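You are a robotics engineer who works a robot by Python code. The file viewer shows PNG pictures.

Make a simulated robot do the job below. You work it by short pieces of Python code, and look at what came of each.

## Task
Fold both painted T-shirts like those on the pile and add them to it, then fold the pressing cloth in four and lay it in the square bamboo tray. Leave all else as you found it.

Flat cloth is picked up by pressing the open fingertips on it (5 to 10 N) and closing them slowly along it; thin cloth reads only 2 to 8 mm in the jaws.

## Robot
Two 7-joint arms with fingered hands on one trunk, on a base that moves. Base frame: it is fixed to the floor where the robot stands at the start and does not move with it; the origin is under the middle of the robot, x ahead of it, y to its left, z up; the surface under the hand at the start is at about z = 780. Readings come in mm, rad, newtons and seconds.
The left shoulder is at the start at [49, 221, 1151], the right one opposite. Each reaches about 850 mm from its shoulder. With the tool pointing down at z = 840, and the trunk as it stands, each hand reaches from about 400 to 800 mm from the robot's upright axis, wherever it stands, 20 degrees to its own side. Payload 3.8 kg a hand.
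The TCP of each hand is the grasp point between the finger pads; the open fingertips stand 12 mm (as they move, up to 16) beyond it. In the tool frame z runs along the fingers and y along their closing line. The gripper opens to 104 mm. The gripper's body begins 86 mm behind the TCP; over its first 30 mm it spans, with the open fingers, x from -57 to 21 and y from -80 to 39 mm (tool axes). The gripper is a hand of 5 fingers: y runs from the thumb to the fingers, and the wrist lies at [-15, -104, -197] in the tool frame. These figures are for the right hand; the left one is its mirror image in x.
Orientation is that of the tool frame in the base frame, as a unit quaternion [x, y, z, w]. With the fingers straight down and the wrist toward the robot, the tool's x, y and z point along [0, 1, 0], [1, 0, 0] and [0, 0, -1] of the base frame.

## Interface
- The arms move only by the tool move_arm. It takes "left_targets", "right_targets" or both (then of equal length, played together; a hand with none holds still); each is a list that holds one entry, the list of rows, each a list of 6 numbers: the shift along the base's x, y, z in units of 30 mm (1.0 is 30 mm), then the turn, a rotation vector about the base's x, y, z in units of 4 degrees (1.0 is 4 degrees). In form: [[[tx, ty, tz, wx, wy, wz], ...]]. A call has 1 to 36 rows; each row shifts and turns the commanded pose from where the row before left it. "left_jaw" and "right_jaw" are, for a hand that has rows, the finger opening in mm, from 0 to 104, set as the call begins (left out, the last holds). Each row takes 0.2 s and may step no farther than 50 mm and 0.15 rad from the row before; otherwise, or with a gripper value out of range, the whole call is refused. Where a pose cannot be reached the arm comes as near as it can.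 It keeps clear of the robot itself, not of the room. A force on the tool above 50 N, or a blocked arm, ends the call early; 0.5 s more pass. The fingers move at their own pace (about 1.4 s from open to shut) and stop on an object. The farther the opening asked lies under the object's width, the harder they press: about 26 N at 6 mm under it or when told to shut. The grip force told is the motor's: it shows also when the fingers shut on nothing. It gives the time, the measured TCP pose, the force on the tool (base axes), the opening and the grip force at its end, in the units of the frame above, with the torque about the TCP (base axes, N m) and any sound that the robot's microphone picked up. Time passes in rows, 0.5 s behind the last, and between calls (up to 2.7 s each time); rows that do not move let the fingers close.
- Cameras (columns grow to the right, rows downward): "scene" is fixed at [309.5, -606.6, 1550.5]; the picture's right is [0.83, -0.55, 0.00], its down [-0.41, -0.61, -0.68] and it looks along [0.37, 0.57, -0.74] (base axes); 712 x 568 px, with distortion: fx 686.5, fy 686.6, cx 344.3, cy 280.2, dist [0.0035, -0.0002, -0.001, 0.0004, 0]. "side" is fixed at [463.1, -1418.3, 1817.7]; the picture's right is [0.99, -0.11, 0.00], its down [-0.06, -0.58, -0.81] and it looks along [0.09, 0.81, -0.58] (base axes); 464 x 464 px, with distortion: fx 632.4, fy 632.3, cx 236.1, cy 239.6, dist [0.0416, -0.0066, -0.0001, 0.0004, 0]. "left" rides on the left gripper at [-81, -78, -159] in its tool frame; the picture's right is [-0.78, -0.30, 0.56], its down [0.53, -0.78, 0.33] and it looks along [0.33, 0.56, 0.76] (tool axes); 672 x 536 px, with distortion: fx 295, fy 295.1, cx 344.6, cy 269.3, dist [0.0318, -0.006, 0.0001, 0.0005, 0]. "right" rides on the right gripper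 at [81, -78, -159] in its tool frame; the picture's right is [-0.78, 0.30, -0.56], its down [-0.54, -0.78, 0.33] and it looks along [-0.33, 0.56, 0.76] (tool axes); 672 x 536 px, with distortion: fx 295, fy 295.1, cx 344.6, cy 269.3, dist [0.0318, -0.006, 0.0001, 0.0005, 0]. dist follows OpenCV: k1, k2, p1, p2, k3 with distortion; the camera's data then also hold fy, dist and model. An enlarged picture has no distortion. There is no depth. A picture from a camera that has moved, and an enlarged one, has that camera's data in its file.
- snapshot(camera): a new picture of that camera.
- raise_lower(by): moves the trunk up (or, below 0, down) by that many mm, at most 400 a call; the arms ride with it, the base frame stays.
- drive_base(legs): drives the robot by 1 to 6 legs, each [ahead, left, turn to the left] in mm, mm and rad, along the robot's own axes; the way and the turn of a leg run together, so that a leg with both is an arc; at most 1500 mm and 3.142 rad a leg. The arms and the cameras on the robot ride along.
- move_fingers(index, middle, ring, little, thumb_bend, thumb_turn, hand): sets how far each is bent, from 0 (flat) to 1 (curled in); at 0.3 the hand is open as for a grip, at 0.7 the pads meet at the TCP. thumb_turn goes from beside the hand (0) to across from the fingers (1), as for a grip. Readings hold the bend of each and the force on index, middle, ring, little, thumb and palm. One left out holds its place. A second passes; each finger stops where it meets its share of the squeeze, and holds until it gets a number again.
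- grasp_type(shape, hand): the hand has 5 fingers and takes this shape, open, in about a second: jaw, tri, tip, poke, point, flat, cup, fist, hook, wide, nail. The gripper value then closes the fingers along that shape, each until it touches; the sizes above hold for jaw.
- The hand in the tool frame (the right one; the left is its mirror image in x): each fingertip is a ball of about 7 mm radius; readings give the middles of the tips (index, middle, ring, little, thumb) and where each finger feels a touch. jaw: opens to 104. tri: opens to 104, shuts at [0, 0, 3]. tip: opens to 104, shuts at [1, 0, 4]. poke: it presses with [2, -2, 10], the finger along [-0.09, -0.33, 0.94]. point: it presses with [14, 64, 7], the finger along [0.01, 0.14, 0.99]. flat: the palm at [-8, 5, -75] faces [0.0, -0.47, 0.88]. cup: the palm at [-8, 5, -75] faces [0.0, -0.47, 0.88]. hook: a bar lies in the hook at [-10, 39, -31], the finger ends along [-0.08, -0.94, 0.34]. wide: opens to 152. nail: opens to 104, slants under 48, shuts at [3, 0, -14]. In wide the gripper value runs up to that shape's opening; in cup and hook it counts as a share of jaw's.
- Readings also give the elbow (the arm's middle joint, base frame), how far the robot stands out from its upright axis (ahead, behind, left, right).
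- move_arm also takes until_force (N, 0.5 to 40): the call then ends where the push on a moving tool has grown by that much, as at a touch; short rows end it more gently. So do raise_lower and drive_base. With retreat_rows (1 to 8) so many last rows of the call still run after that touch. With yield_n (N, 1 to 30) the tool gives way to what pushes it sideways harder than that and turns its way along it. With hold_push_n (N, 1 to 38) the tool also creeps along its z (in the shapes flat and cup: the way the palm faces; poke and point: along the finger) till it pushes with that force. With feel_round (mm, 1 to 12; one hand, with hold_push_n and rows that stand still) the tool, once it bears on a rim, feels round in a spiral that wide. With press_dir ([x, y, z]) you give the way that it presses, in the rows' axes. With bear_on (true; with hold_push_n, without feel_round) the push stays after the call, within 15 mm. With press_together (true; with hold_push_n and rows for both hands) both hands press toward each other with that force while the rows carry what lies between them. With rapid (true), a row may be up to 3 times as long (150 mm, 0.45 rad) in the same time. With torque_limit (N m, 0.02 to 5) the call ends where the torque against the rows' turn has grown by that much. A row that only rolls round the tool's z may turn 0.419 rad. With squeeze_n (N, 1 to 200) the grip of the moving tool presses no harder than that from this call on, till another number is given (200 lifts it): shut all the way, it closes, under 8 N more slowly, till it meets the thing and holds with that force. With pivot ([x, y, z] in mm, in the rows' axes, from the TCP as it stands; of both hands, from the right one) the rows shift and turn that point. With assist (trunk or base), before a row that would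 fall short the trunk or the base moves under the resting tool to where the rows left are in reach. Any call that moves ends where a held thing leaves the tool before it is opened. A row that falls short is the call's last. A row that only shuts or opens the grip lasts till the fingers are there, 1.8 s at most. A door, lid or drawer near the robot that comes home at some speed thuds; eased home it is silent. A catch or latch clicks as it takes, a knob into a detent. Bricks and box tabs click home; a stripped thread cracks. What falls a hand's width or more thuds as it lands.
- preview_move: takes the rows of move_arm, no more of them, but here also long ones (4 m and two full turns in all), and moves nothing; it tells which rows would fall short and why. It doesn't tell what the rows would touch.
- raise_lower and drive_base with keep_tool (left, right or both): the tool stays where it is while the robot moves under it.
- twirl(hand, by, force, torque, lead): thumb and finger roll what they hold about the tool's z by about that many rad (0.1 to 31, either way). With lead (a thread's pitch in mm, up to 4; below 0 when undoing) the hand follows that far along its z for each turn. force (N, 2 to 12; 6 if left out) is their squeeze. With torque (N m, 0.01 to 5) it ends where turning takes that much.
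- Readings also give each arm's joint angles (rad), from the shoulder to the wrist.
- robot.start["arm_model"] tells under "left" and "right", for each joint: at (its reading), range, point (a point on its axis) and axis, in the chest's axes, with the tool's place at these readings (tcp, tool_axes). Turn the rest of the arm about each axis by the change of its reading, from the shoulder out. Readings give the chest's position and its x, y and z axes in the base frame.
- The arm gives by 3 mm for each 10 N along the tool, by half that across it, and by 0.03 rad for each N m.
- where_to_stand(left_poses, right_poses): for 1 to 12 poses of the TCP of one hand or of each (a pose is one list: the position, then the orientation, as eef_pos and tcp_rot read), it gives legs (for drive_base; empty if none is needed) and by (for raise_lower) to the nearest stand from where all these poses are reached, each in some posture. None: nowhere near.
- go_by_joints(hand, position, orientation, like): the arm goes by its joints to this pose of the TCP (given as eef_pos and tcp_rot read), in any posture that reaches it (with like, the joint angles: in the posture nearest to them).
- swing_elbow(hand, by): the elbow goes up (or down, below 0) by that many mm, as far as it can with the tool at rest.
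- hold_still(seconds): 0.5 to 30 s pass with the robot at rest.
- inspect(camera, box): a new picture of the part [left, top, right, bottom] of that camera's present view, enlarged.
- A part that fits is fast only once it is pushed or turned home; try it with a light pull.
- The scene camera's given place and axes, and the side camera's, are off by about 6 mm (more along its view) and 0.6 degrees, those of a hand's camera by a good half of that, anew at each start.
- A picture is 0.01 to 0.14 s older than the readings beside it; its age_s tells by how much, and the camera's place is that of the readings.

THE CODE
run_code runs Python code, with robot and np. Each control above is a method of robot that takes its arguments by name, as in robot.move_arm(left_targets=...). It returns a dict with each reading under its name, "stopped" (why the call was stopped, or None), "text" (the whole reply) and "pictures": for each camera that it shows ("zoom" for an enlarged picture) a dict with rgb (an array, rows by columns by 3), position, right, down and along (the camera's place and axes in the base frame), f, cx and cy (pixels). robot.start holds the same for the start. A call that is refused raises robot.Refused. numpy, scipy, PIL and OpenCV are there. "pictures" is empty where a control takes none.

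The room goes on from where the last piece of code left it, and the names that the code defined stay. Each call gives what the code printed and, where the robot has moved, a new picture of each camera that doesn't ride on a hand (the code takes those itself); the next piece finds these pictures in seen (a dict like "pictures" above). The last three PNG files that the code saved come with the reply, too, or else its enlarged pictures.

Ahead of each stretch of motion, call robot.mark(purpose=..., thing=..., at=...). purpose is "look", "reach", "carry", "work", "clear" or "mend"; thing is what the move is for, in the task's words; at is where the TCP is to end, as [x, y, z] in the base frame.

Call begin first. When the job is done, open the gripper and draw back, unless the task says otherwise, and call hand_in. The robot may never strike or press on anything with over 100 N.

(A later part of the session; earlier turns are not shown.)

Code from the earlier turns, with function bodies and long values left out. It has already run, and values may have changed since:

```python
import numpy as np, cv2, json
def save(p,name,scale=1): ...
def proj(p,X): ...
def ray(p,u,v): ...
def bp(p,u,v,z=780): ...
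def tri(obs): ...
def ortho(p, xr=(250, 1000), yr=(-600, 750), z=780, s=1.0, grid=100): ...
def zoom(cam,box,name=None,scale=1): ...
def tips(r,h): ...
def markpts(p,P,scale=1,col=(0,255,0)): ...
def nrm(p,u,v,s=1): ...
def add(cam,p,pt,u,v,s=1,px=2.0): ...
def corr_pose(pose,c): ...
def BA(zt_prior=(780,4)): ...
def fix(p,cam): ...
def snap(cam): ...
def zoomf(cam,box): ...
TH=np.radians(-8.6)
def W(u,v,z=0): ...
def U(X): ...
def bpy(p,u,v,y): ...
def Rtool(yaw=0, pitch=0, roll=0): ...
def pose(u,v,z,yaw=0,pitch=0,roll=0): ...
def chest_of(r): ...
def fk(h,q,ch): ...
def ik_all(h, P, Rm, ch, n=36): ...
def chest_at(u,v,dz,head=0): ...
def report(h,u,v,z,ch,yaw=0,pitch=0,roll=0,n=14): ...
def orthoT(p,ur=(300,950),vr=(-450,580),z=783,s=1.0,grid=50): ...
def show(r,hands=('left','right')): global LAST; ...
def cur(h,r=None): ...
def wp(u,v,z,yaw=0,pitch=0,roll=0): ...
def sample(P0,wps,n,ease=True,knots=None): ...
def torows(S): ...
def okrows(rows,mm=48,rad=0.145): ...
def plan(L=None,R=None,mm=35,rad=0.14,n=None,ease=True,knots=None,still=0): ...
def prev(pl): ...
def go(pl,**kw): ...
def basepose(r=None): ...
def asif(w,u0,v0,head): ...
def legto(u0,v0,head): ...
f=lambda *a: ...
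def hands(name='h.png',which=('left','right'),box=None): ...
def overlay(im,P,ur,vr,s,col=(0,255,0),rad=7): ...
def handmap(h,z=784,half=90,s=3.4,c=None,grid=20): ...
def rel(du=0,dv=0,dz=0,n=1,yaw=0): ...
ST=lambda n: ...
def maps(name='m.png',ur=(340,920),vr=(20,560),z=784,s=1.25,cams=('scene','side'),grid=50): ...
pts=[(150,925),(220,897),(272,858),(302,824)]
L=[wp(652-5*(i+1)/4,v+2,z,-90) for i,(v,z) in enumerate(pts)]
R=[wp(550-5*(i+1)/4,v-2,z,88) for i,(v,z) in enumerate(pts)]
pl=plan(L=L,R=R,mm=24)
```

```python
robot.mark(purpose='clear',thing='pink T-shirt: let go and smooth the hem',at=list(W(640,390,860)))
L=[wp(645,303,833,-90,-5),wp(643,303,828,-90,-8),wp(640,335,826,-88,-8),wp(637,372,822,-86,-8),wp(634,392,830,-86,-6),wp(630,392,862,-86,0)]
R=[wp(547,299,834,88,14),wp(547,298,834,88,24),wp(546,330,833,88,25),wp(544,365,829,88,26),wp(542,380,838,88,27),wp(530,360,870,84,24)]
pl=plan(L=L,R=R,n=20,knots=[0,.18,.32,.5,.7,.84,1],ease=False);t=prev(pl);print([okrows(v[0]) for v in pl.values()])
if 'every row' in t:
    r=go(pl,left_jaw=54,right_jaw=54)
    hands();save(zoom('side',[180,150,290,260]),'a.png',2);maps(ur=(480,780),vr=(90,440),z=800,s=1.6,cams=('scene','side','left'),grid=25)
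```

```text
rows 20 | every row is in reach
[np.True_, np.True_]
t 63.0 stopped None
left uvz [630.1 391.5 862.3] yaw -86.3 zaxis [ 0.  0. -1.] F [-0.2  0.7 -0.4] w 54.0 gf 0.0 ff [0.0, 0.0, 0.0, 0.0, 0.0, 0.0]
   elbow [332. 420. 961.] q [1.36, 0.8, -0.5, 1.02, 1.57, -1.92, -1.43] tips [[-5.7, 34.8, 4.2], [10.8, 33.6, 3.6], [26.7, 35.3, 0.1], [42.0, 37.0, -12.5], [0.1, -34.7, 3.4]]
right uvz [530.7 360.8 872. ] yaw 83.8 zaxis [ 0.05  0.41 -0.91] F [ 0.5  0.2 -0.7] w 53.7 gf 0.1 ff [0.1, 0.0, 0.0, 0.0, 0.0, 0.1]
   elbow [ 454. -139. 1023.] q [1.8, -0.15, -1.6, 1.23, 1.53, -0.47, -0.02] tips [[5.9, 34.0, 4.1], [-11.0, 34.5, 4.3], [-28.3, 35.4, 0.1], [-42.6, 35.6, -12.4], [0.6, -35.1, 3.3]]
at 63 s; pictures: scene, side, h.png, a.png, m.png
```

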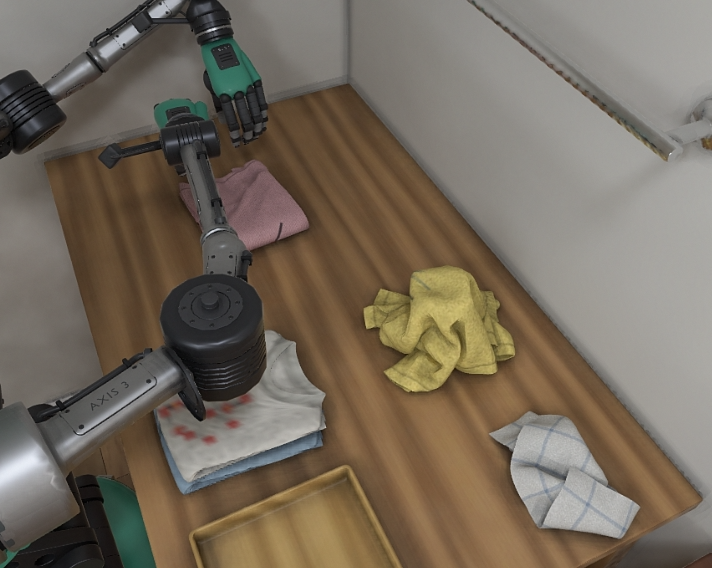

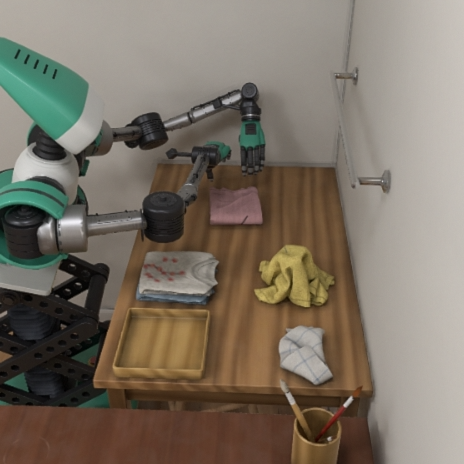

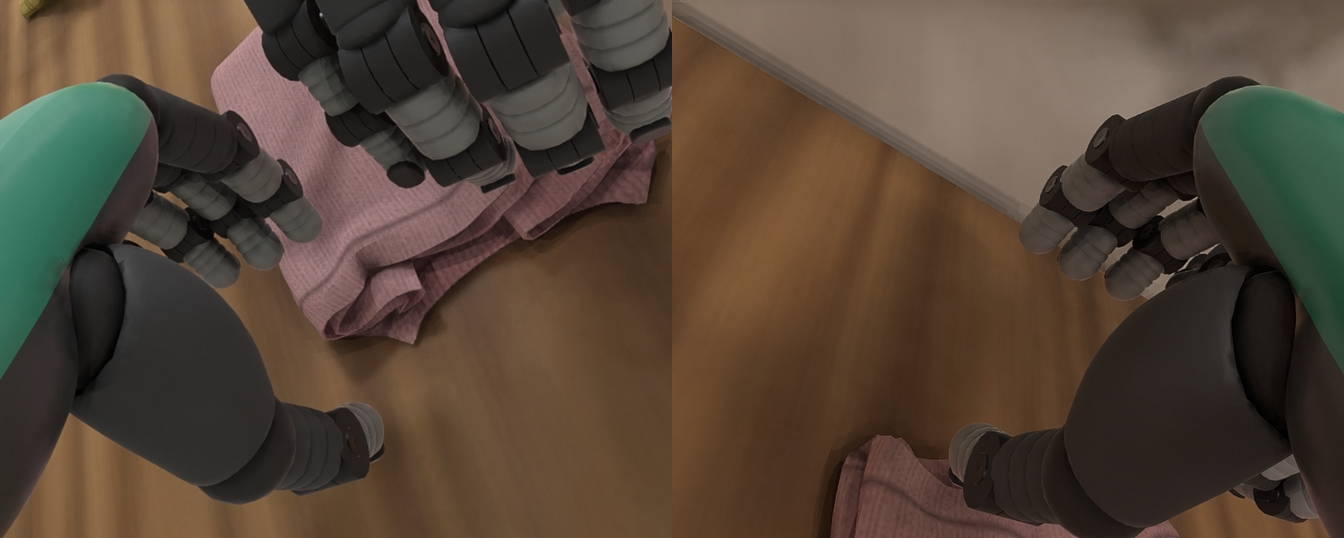

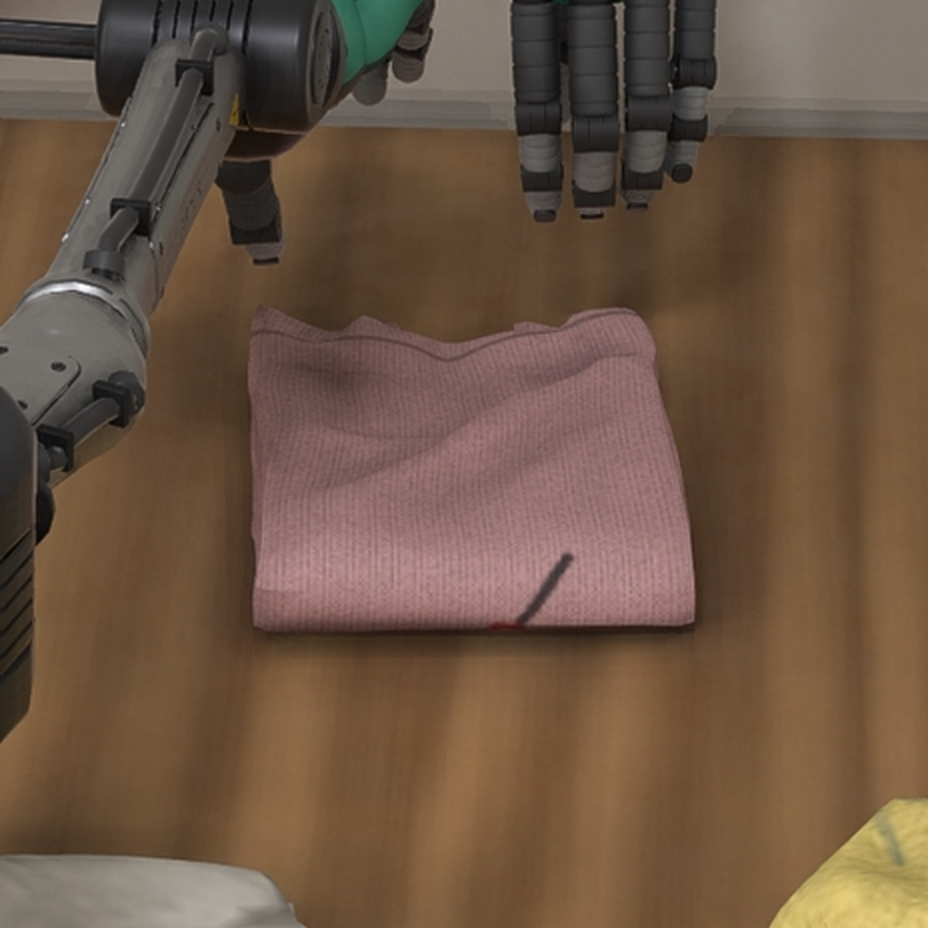

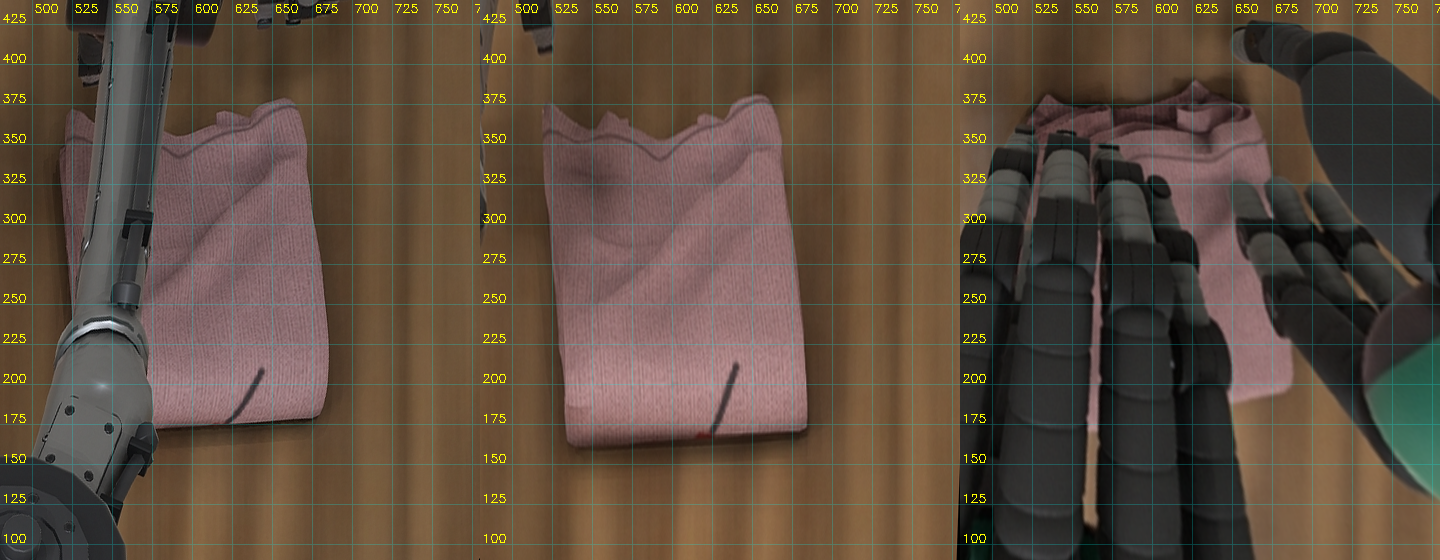

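```python
print(U(np.r_[basepose()[:2],0]),np.degrees(basepose()[2]-TH))
for p in (0,15,30):
    r=robot.where_to_stand(left_poses=[pose(600,-74,1000,0,p),pose(520,-74,960,0,p),pose(400,-74,845,0,p),pose(350,-74,850,0,p)]);print(p,r['text'].replace('\n',' '))
    r=robot.where_to_stand(left_poses=[pose(605,195,795,-86),pose(605,230,1010,-80),pose(600,-74,1000,0,p),pose(520,-74,960,0,p),pose(400,-74,845,0,p),pose(350,-74,850,0,p)]);print(' all',p,r['text'].replace('\n',' '))
```

```text
[ 74.74513372 -17.41881123   0.        ] 4.41740809554499
0 legs: [] by: 200.0
 all 0 legs: [[-75.0, 0.0, 0.0], [0.0, 0.0, -0.262]] by: 0.0
15 legs: [[-75.0, 0.0, 0.0]] by: 0.0
 all 15 legs: [[0.0, 0.0, -0.524]] by: 200.0
30 legs: [] by: 200.0
 all 30 legs: [[0.0, 0.0, -0.524]] by: 200.0
at 63 s; pictures: scene, side
```

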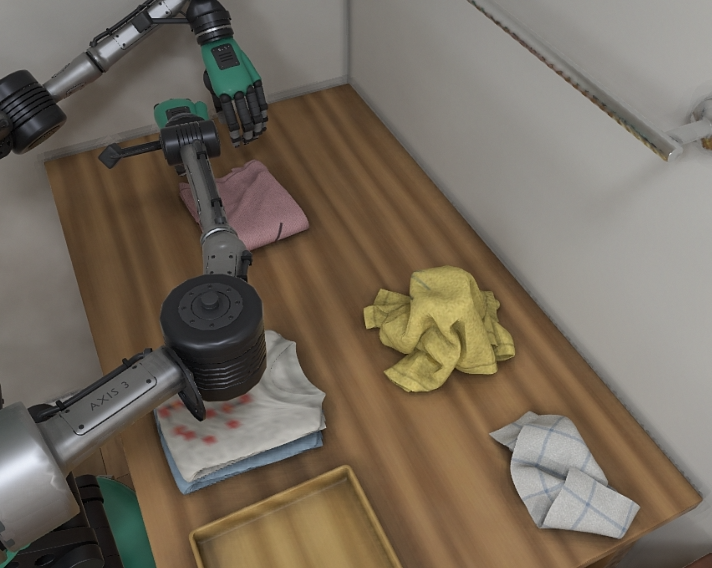

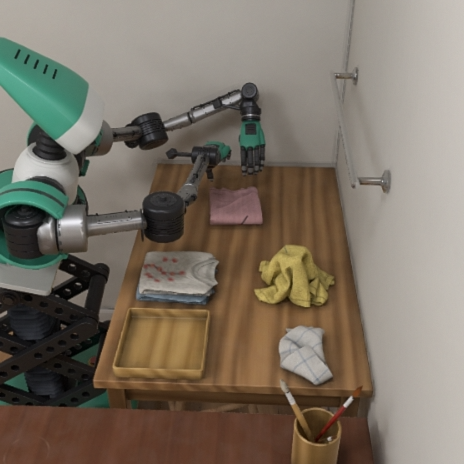

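```python
robot.mark(purpose='reach',thing='folded pink T-shirt, by its fold',at=list(W(606,200,800)))
L=[wp(626,365,868,-86),wp(612,270,860,-86),wp(606,199,828,-86)]
R=[wp(535,150,895,65,15),wp(570,-100,905,40,5),wp(590,-290,905,20,0)]
pl=plan(L=L,R=R,mm=47,knots=np.linspace(0,1,4));t=prev(pl)
if 'every row' in t:
    r=go(pl,left_jaw=32,right_jaw=40)
    save(np.hstack([handmap('left',z=795),handmap('left',z=781)]),'a.png')
    maps(ur=(480,780),vr=(90,440),z=795,s=1.6,cams=('scene','side','left'),grid=25)
```

```text
rows 23 | every row is in reach
t 68.0 stopped None
left uvz [605.8 199.  827. ] yaw -85.8 zaxis [ 0.  0. -1.] F [1.  0.1 0.5] w 31.8 gf 0.1 ff [0.0, 0.0, 0.0, 0.1, 0.0, 0.1]
   elbow [324. 410. 914.] q [1.17, 0.75, -0.63, 1.6, 1.61, -1.61, -0.94] tips [[-5.5, 23.0, 4.7], [11.0, 22.7, 3.9], [26.7, 23.8, 0.3], [41.7, 25.4, -11.9], [-0.3, -23.8, 2.8]]
right uvz [ 590.3 -292.4  904.2] yaw 19.9 zaxis [-0.01  0.01 -1.  ] F [-0.1 -0.2 -0.3] w 39.4 gf 0.1 ff [0.1, 0.0, 0.1, 0.0, 0.0, 0.0]
   elbow [ 227. -520. 1042.] q [2.02, 1.58, -1.53, 2.17, 1.48, -1.13, 0.36] tips [[6.1, 26.6, 3.6], [-11.5, 26.9, 3.2], [-26.3, 28.7, -0.5], [-43.4, 28.8, -11.9], [-0.3, -28.6, 2.4]]
at 68 s; pictures: scene, side, a.png, m.png
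```

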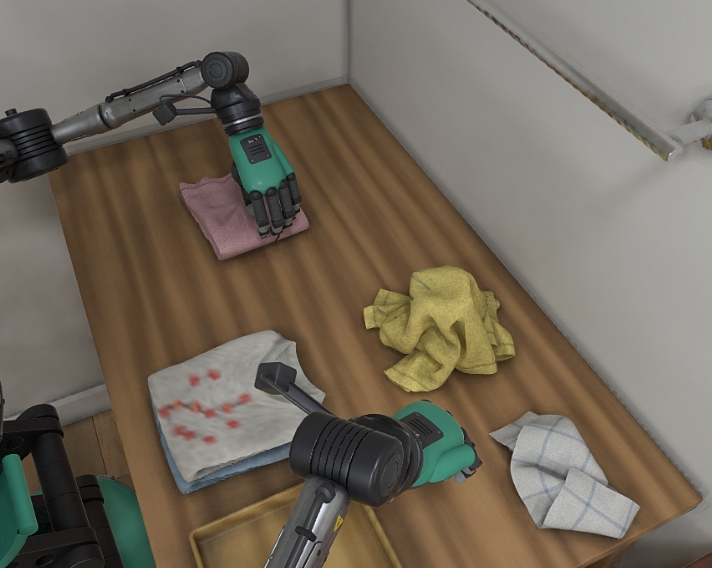

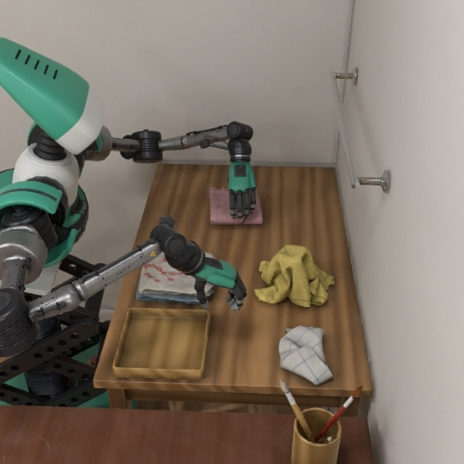

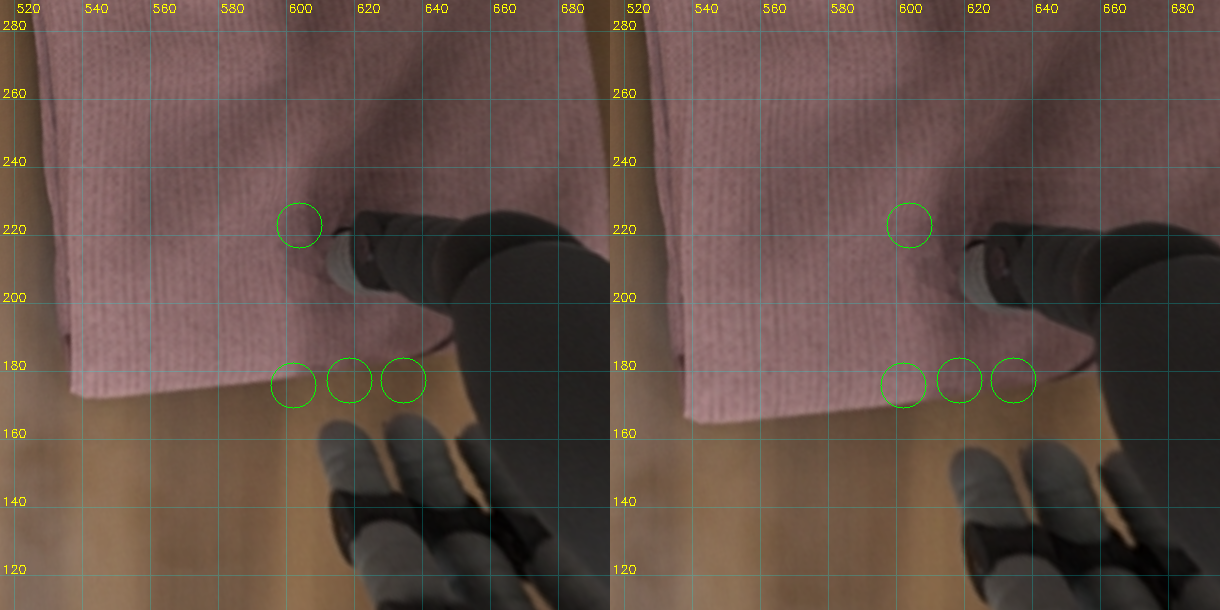

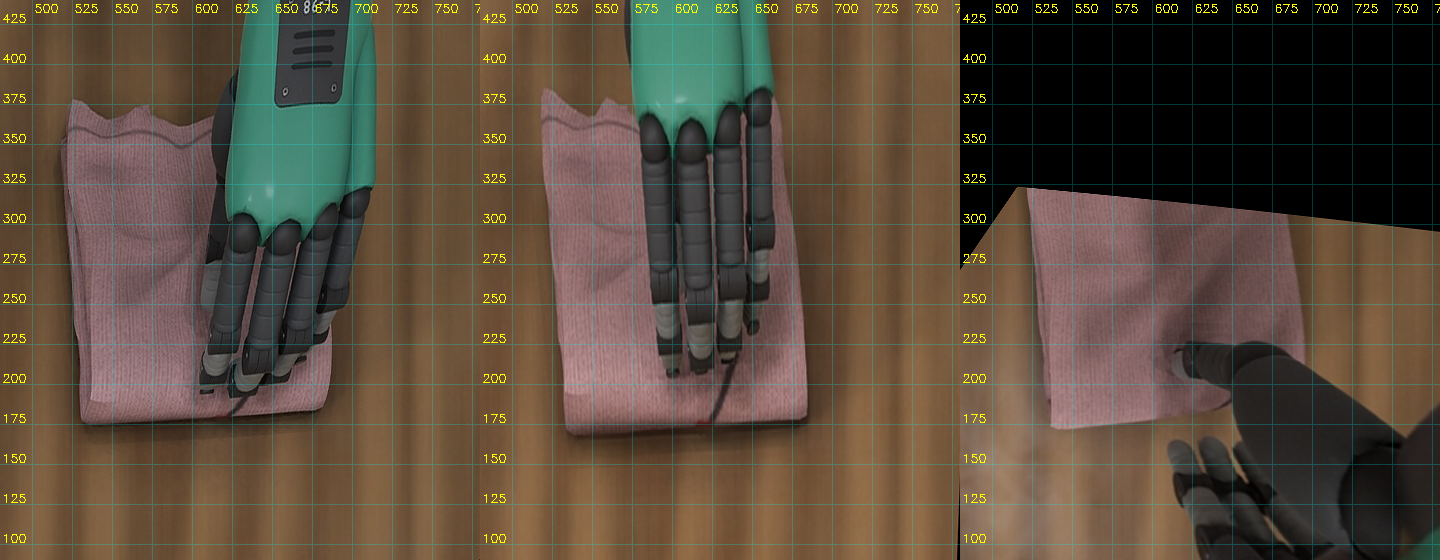

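```python
robot.mark(purpose='reach',thing='folded pink T-shirt, by its fold',at=list(W(605,212,794)))
r=go(dict(left_targets=[rel(0,-3,-14,2)+rel(0,0,-12,2)+ST(3)]),hold_push_n=7)
r=go(dict(left_targets=[rel(-1,15,-1,2)+ST(3)]),hold_push_n=7,left_jaw=0)
hands(which=('left',));save(zoom('side',[200,180,280,245]),'a.png',2);save(zoom('scene',[205,180,325,275]),'b.png')
```

```text
t 69.7 stopped None
left uvz [606.6 194.6 797.9] yaw -85.8 zaxis [ 0.    0.01 -1.  ] F [0.1 0.4 9.5] w 31.2 gf 0.1 ff [0.1, 0.0, 0.0, 0.1, 0.0, 0.0]
   elbow [317. 405. 903.] q [1.12, 0.75, -0.65, 1.59, 1.58, -1.56, -0.98] tips [[-5.5, 23.0, 4.7], [11.0, 22.7, 3.9], [26.7, 23.8, 0.3], [41.7, 25.4, -11.9], [1.2, -24.9, 3.5]]
t 71.2 stopped None
left uvz [605.5 209.6 798.8] yaw -85.8 zaxis [ 0.  0. -1.] F [ 0.5 -2.8  8.4] w 0.2 gf 13.3 ff [0.1, 0.1, 0.0, 0.0, 0.0, 0.1]
   elbow [312. 414. 904.] q [1.11, 0.77, -0.63, 1.57, 1.6, -1.57, -1.01] tips [[-7.0, 5.4, 5.0], [11.3, 5.1, 5.5], [27.6, 2.4, 1.6], [42.7, 3.4, -11.9], [-0.2, -12.2, 4.1]]
at 72 s; pictures: scene, side, h.png, a.png, b.png
```

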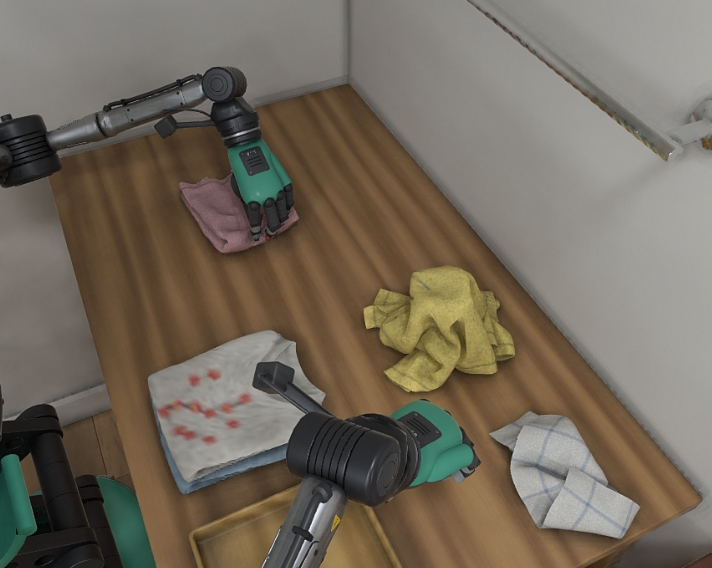

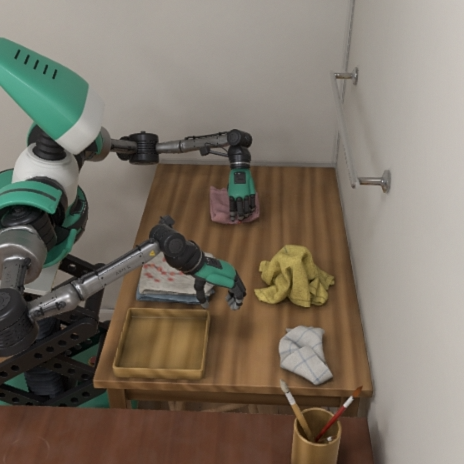

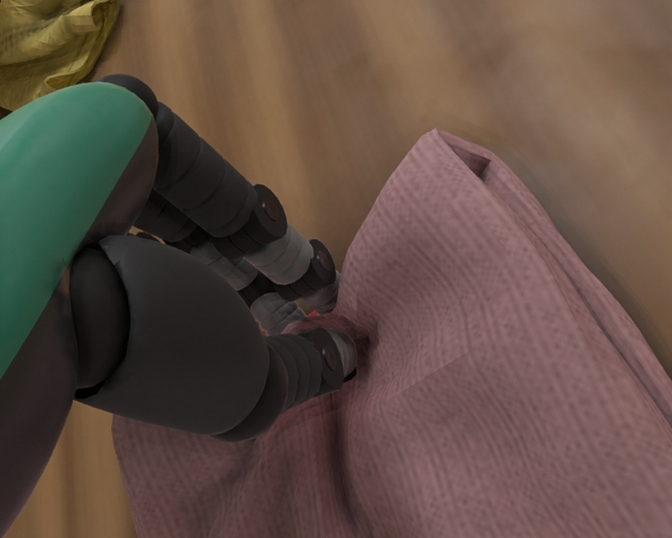

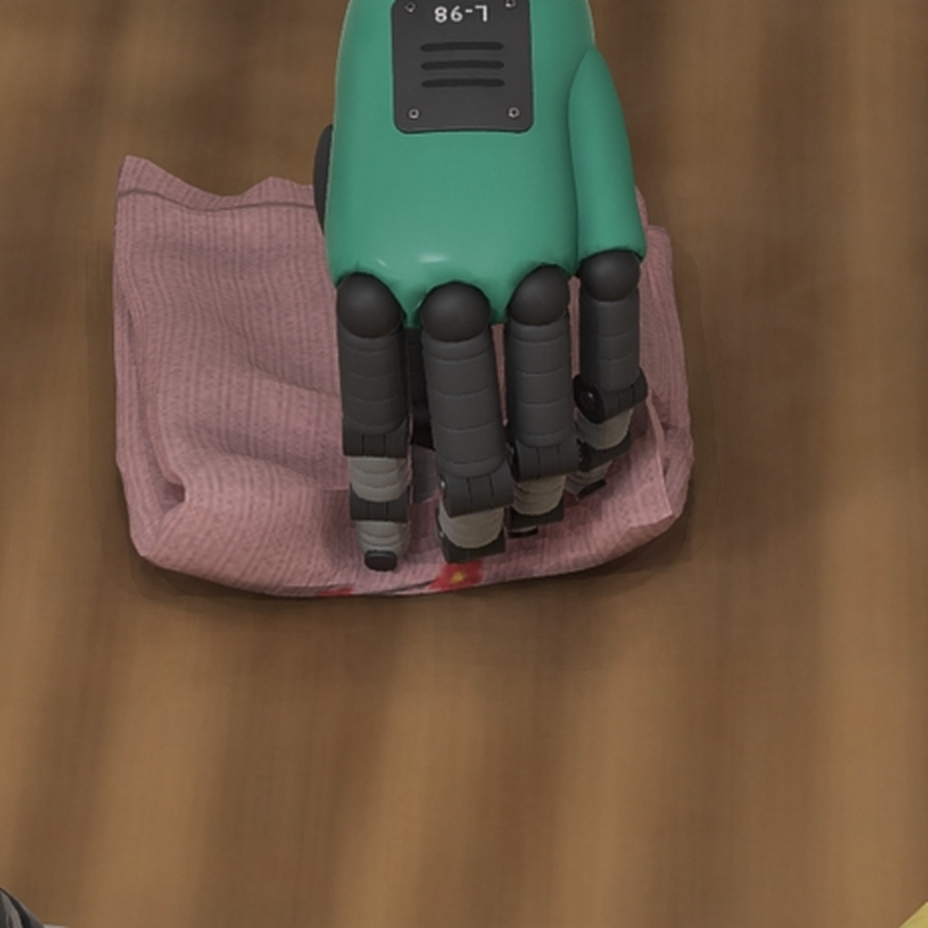

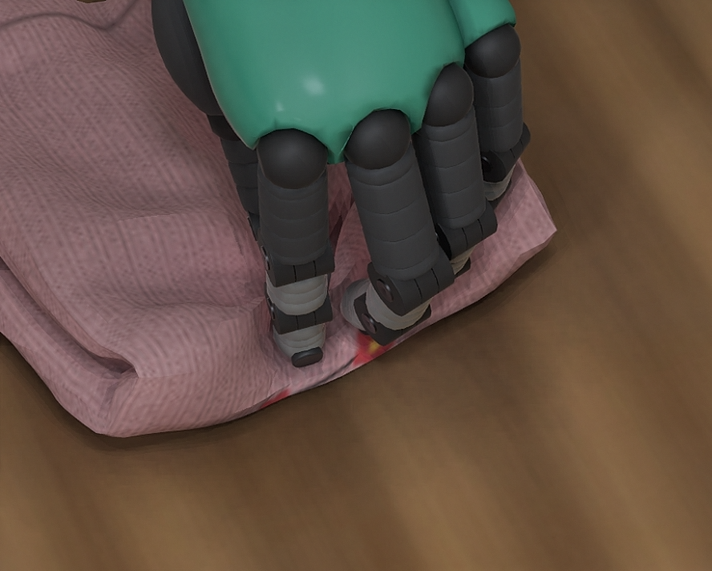

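```python
robot.mark(purpose='carry',thing='folded pink T-shirt to the pile',at=list(W(405,-74,840)))
pl=plan(L=[wp(605,214,830,-86),wp(603,228,875,-86)],mm=16);pl['left_targets'][0][:0]=ST(1)
r=go(pl)
hands(which=('left',));save(zoom('side',[190,155,290,245]),'a.png',2);save(zoom('scene',[170,120,340,275]),'b.png')
```

```text
t 74.2 stopped None
left uvz [603.5 230.4 871. ] yaw -85.6 zaxis [-0. -0. -1.] F [0.7 0.6 0.3] w 0.2 gf 25.8 ff [0.0, 0.0, 0.1, 0.0, 0.0, 0.0]
   elbow [323. 418. 932.] q [1.23, 0.79, -0.57, 1.57, 1.67, -1.71, -0.94] tips [[-6.0, 4.6, 5.0], [13.0, 4.0, 3.9], [28.0, -1.3, -0.5], [43.3, 2.1, -12.1], [2.7, -8.5, 3.0]]
at 74 s; pictures: scene, side, h.png, a.png, b.png
```

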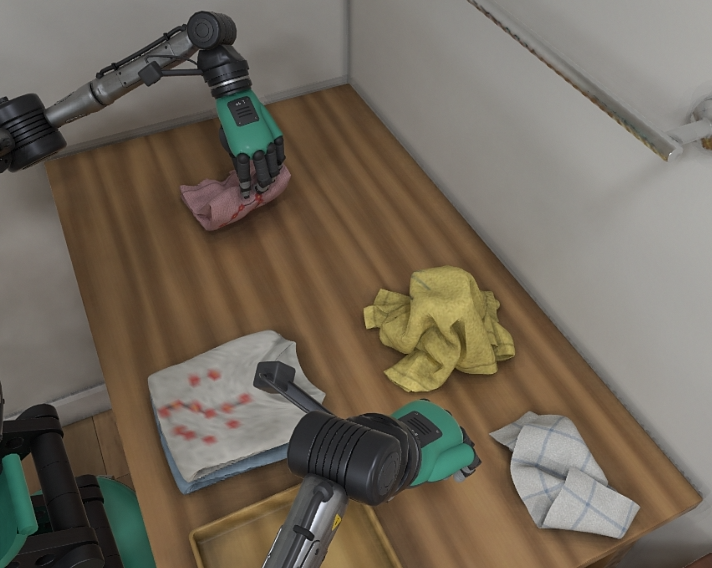

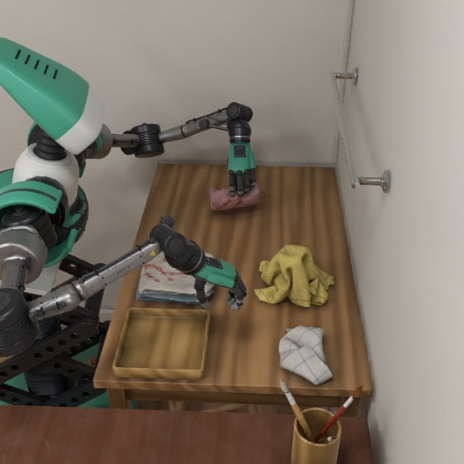

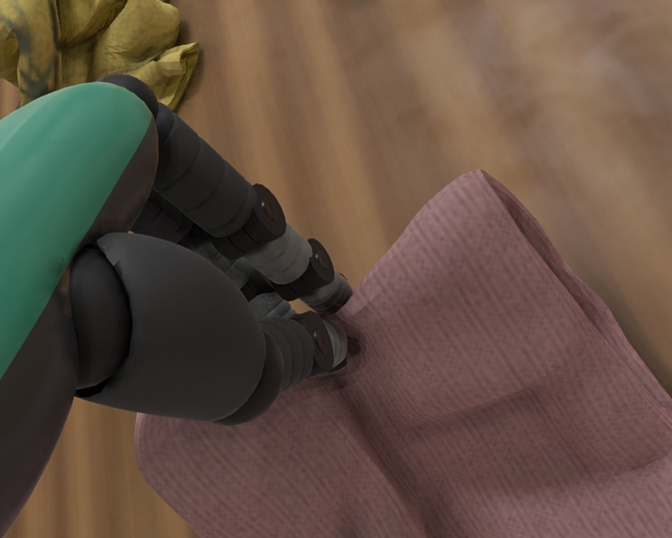

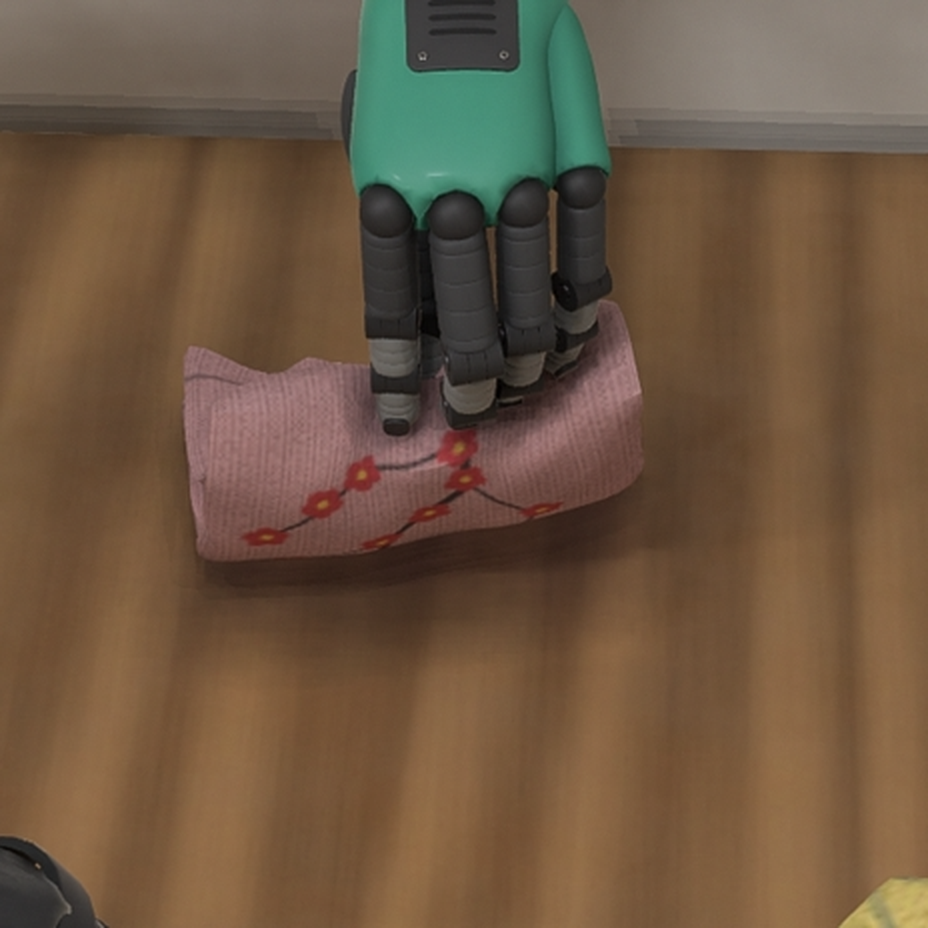

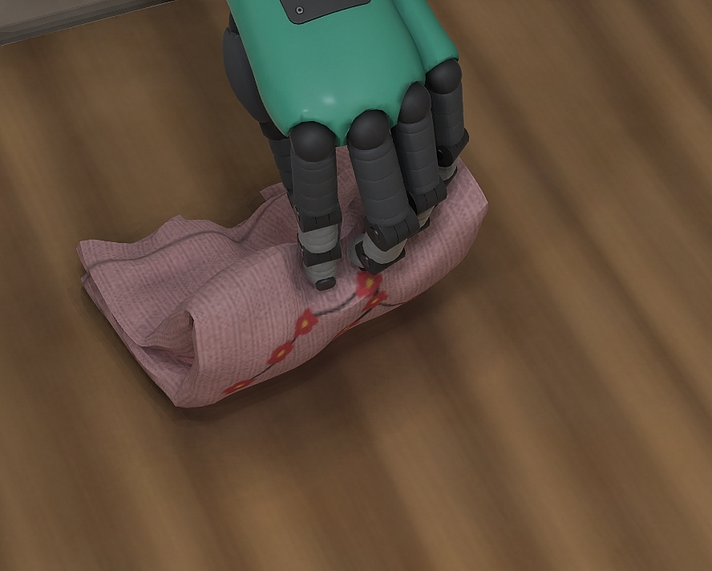

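```python
r=robot.raise_lower(by=170);show(r);print(r['chest position'],r['chest axes'])
save(zoom('side',[170,90,310,230]),'a.png',2);save(zoom('scene',[130,30,380,260]),'b.png');save(snap('left'),'c.png')
```

```text
t 76.9 stopped None
left uvz [ 604.1  230.2 1038.9] yaw -85.8 zaxis [-0. -0. -1.] F [-0.1  0.2  0.2] w 0.2 gf 26.2 ff [0.1, 0.0, 0.1, 0.0, 0.0, 0.0]
   elbow [ 308.  361. 1109.] q [1.08, 0.55, -0.48, 1.24, 1.44, -1.81, -1.11] tips [[-6.2, 6.4, 4.9], [13.0, 4.0, 3.9], [28.0, -1.3, -0.5], [43.3, 2.1, -12.1], [2.7, -8.5, 3.0]]
right uvz [ 590.  -289.6 1073.8] yaw 19.9 zaxis [-0.01  0.   -1.  ] F [ 0.9 -0.4 -0.4] w 39.4 gf 0.1 ff [0.0, 0.0, 0.1, 0.0, 0.1, 0.0]
   elbow [ 223. -509. 1203.] q [1.19, 1.36, -0.94, 1.97, 1.38, -1.16, 0.32] tips [[6.1, 26.6, 3.6], [-11.5, 26.9, 3.2], [-26.3, 28.7, -0.5], [-43.4, 28.8, -11.9], [-0.3, -28.6, 2.4]]
[62.2, -27.4, 1226.6] [[0.9947, -0.077, -0.0686], [0.0772, 0.997, 0.0], [0.0684, -0.0053, 0.9976]]
at 79 s; pictures: scene, side, a.png, b.png, c.png
```

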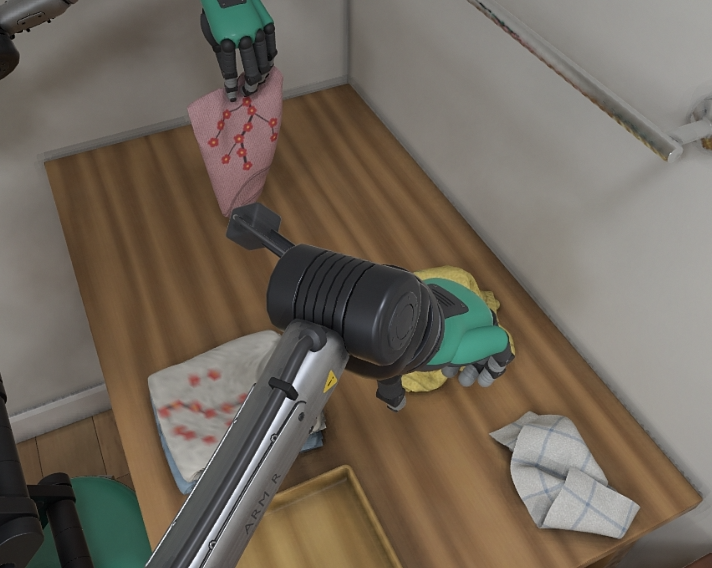

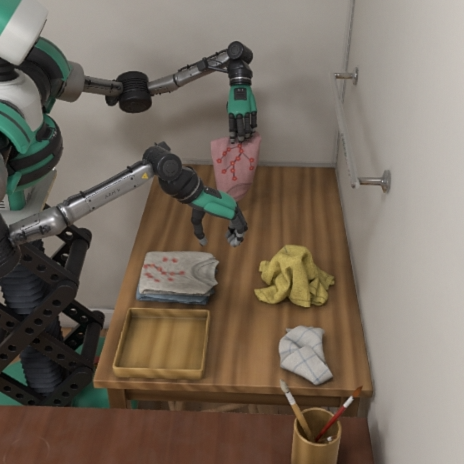

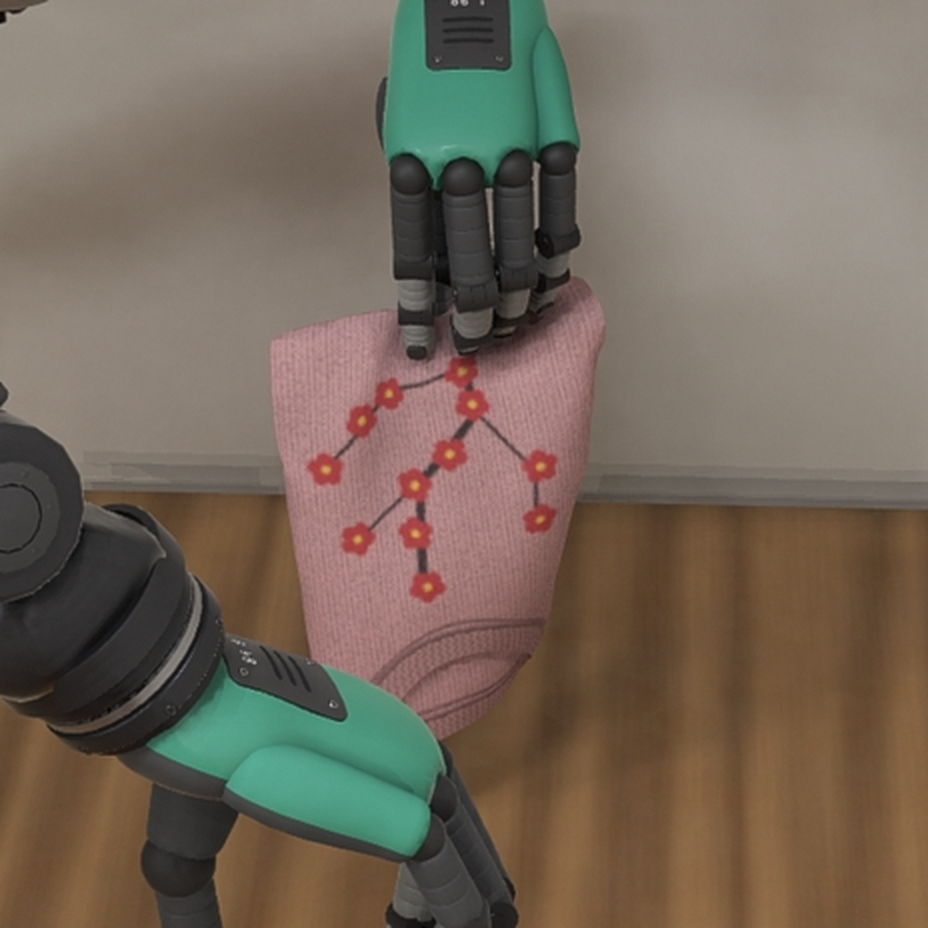

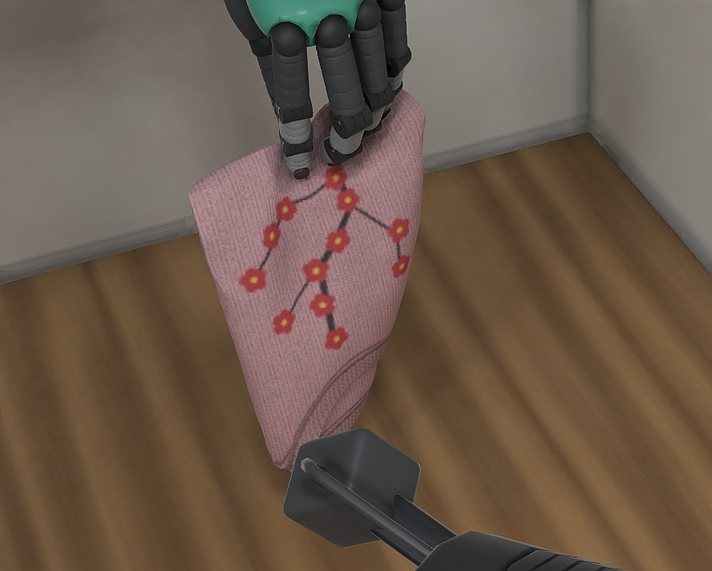

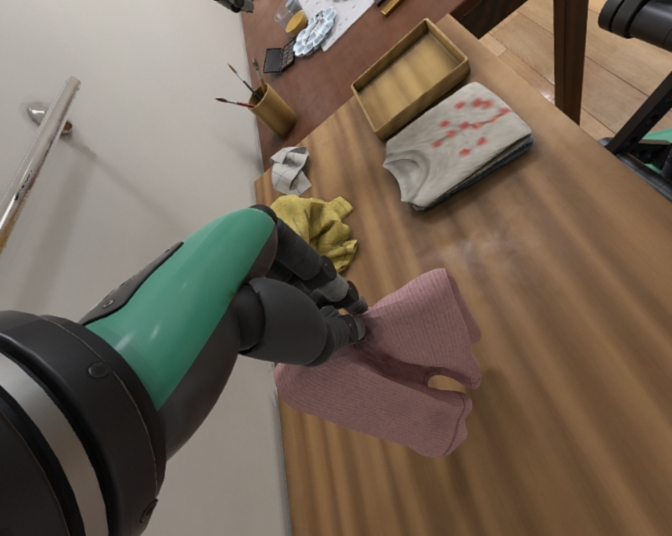

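```python
save(zoom('left',[260,240,520,480]),'a.png',1.4);save(snap('right'),'b.png',1.4)
```

```text
at 79 s; pictures: a.png, b.png
```

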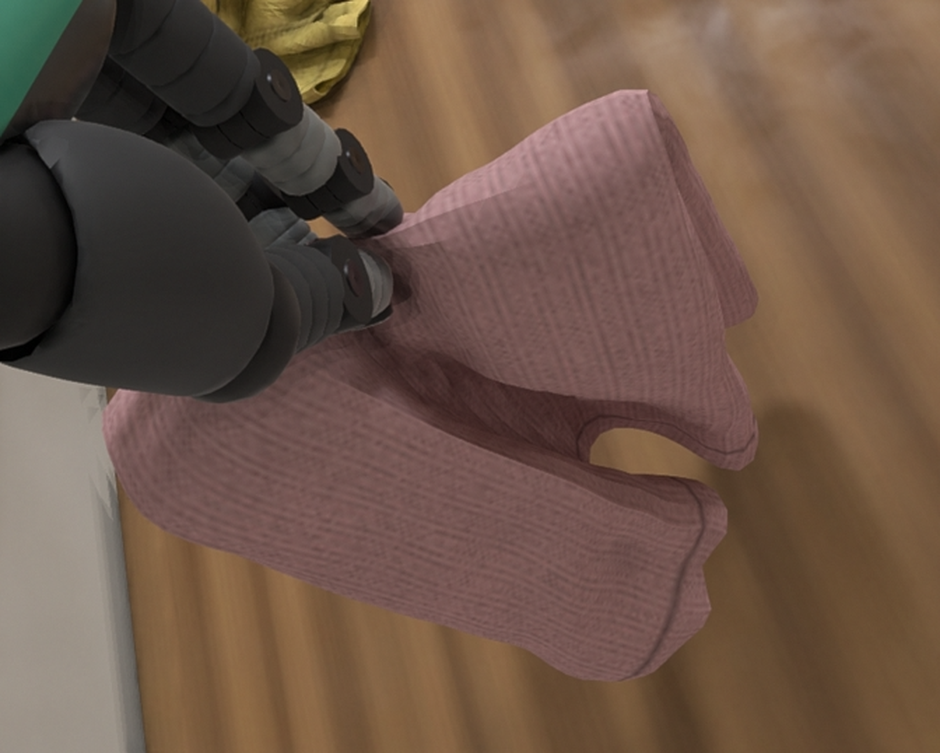

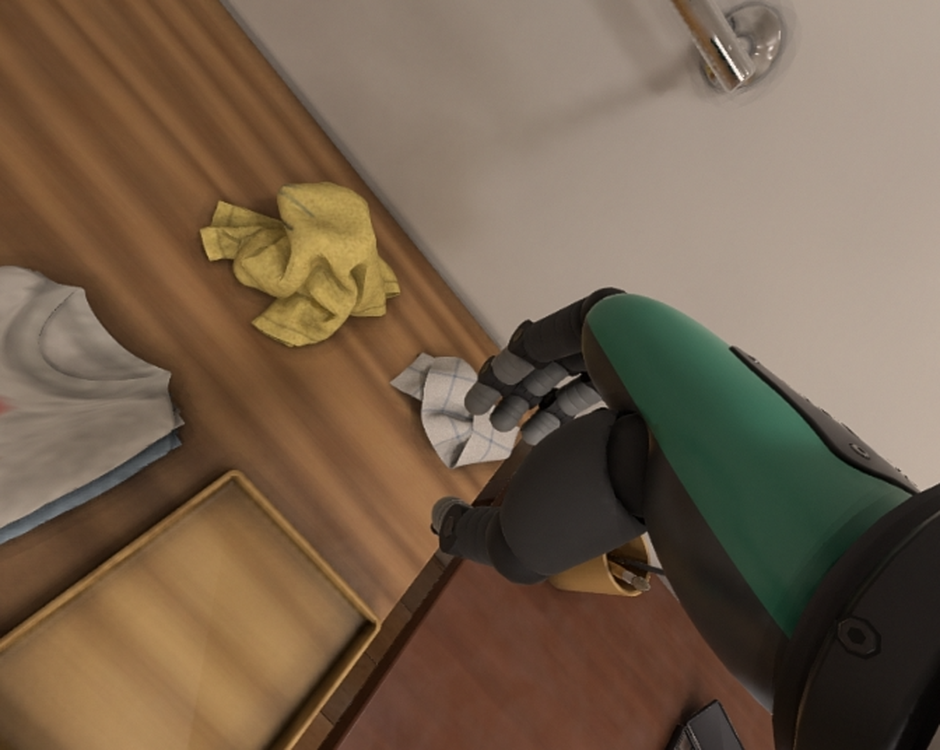

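```python
robot.mark(purpose='carry',thing='folded pink T-shirt to the pile',at=list(W(392,-74,842)))
L=[wp(612,110,1035,-45),wp(626,-40,1025,-6),wp(626,-74,1000,0,3),wp(600,-74,958,0,8),wp(560,-74,916,0,12)]
R=[wp(598,-320,1050,20),wp(606,-350,1010,20),wp(610,-360,985,20),wp(612,-362,970,20),wp(612,-362,965,20)]
pl=plan(L=L,R=R,n=28,knots=[0,.3,.58,.72,.86,1]);t=prev(pl);print([okrows(v[0]) for v in pl.values()])
t2=prev(plan(L=L+[wp(500,-74,876,0,15),wp(440,-74,853,0,15),wp(392,-74,840,0,15),wp(350,-74,845,0,5)],R=R,n=36))
if 'every row' in t:
    r=go(pl)
    save(zoom('side',[125,190,275,320]),'a.png',2);save(zoom('scene',[130,240,400,500]),'b.png');save(snap('left'),'c.png',1.4)
```

```text
rows 28 | every row is in reach
[np.True_, np.True_]
rows 36 | every row is in reach
t 85.0 stopped None
left uvz [558.  -74.3 917.3] yaw -0.1 zaxis [ 0.21 -0.   -0.98] F [-0.9  0.9  0.5] w 0.2 gf 25.8 ff [0.0, 0.0, 0.0, 0.1, 0.0, 0.1]
   elbow [ 292.  241. 1017.] q [0.82, 0.16, -1.19, 1.76, -0.02, -1.52, 1.14] tips [[-6.1, 5.1, 4.8], [14.4, 5.2, 4.5], [28.0, -1.3, -0.5], [43.3, 2.1, -12.1], [3.2, -5.3, 2.6]]
right uvz [ 610.7 -363.8  965.1] yaw 19.9 zaxis [ 0.  0. -1.] F [-0.3 -0.1  0.1] w 39.4 gf 0.1 ff [0.0, 0.0, 0.0, 0.0, 0.0, 0.1]
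   elbow [ 207. -517. 1196.] q [0.99, 1.42, -1.04, 1.77, 1.41, -0.84, 0.08] tips [[6.1, 26.6, 3.6], [-11.5, 26.9, 3.2], [-26.3, 28.7, -0.5], [-43.4, 28.8, -11.9], [-0.3, -28.6, 2.4]]
at 86 s; pictures: scene, side, a.png, b.png, c.png
```

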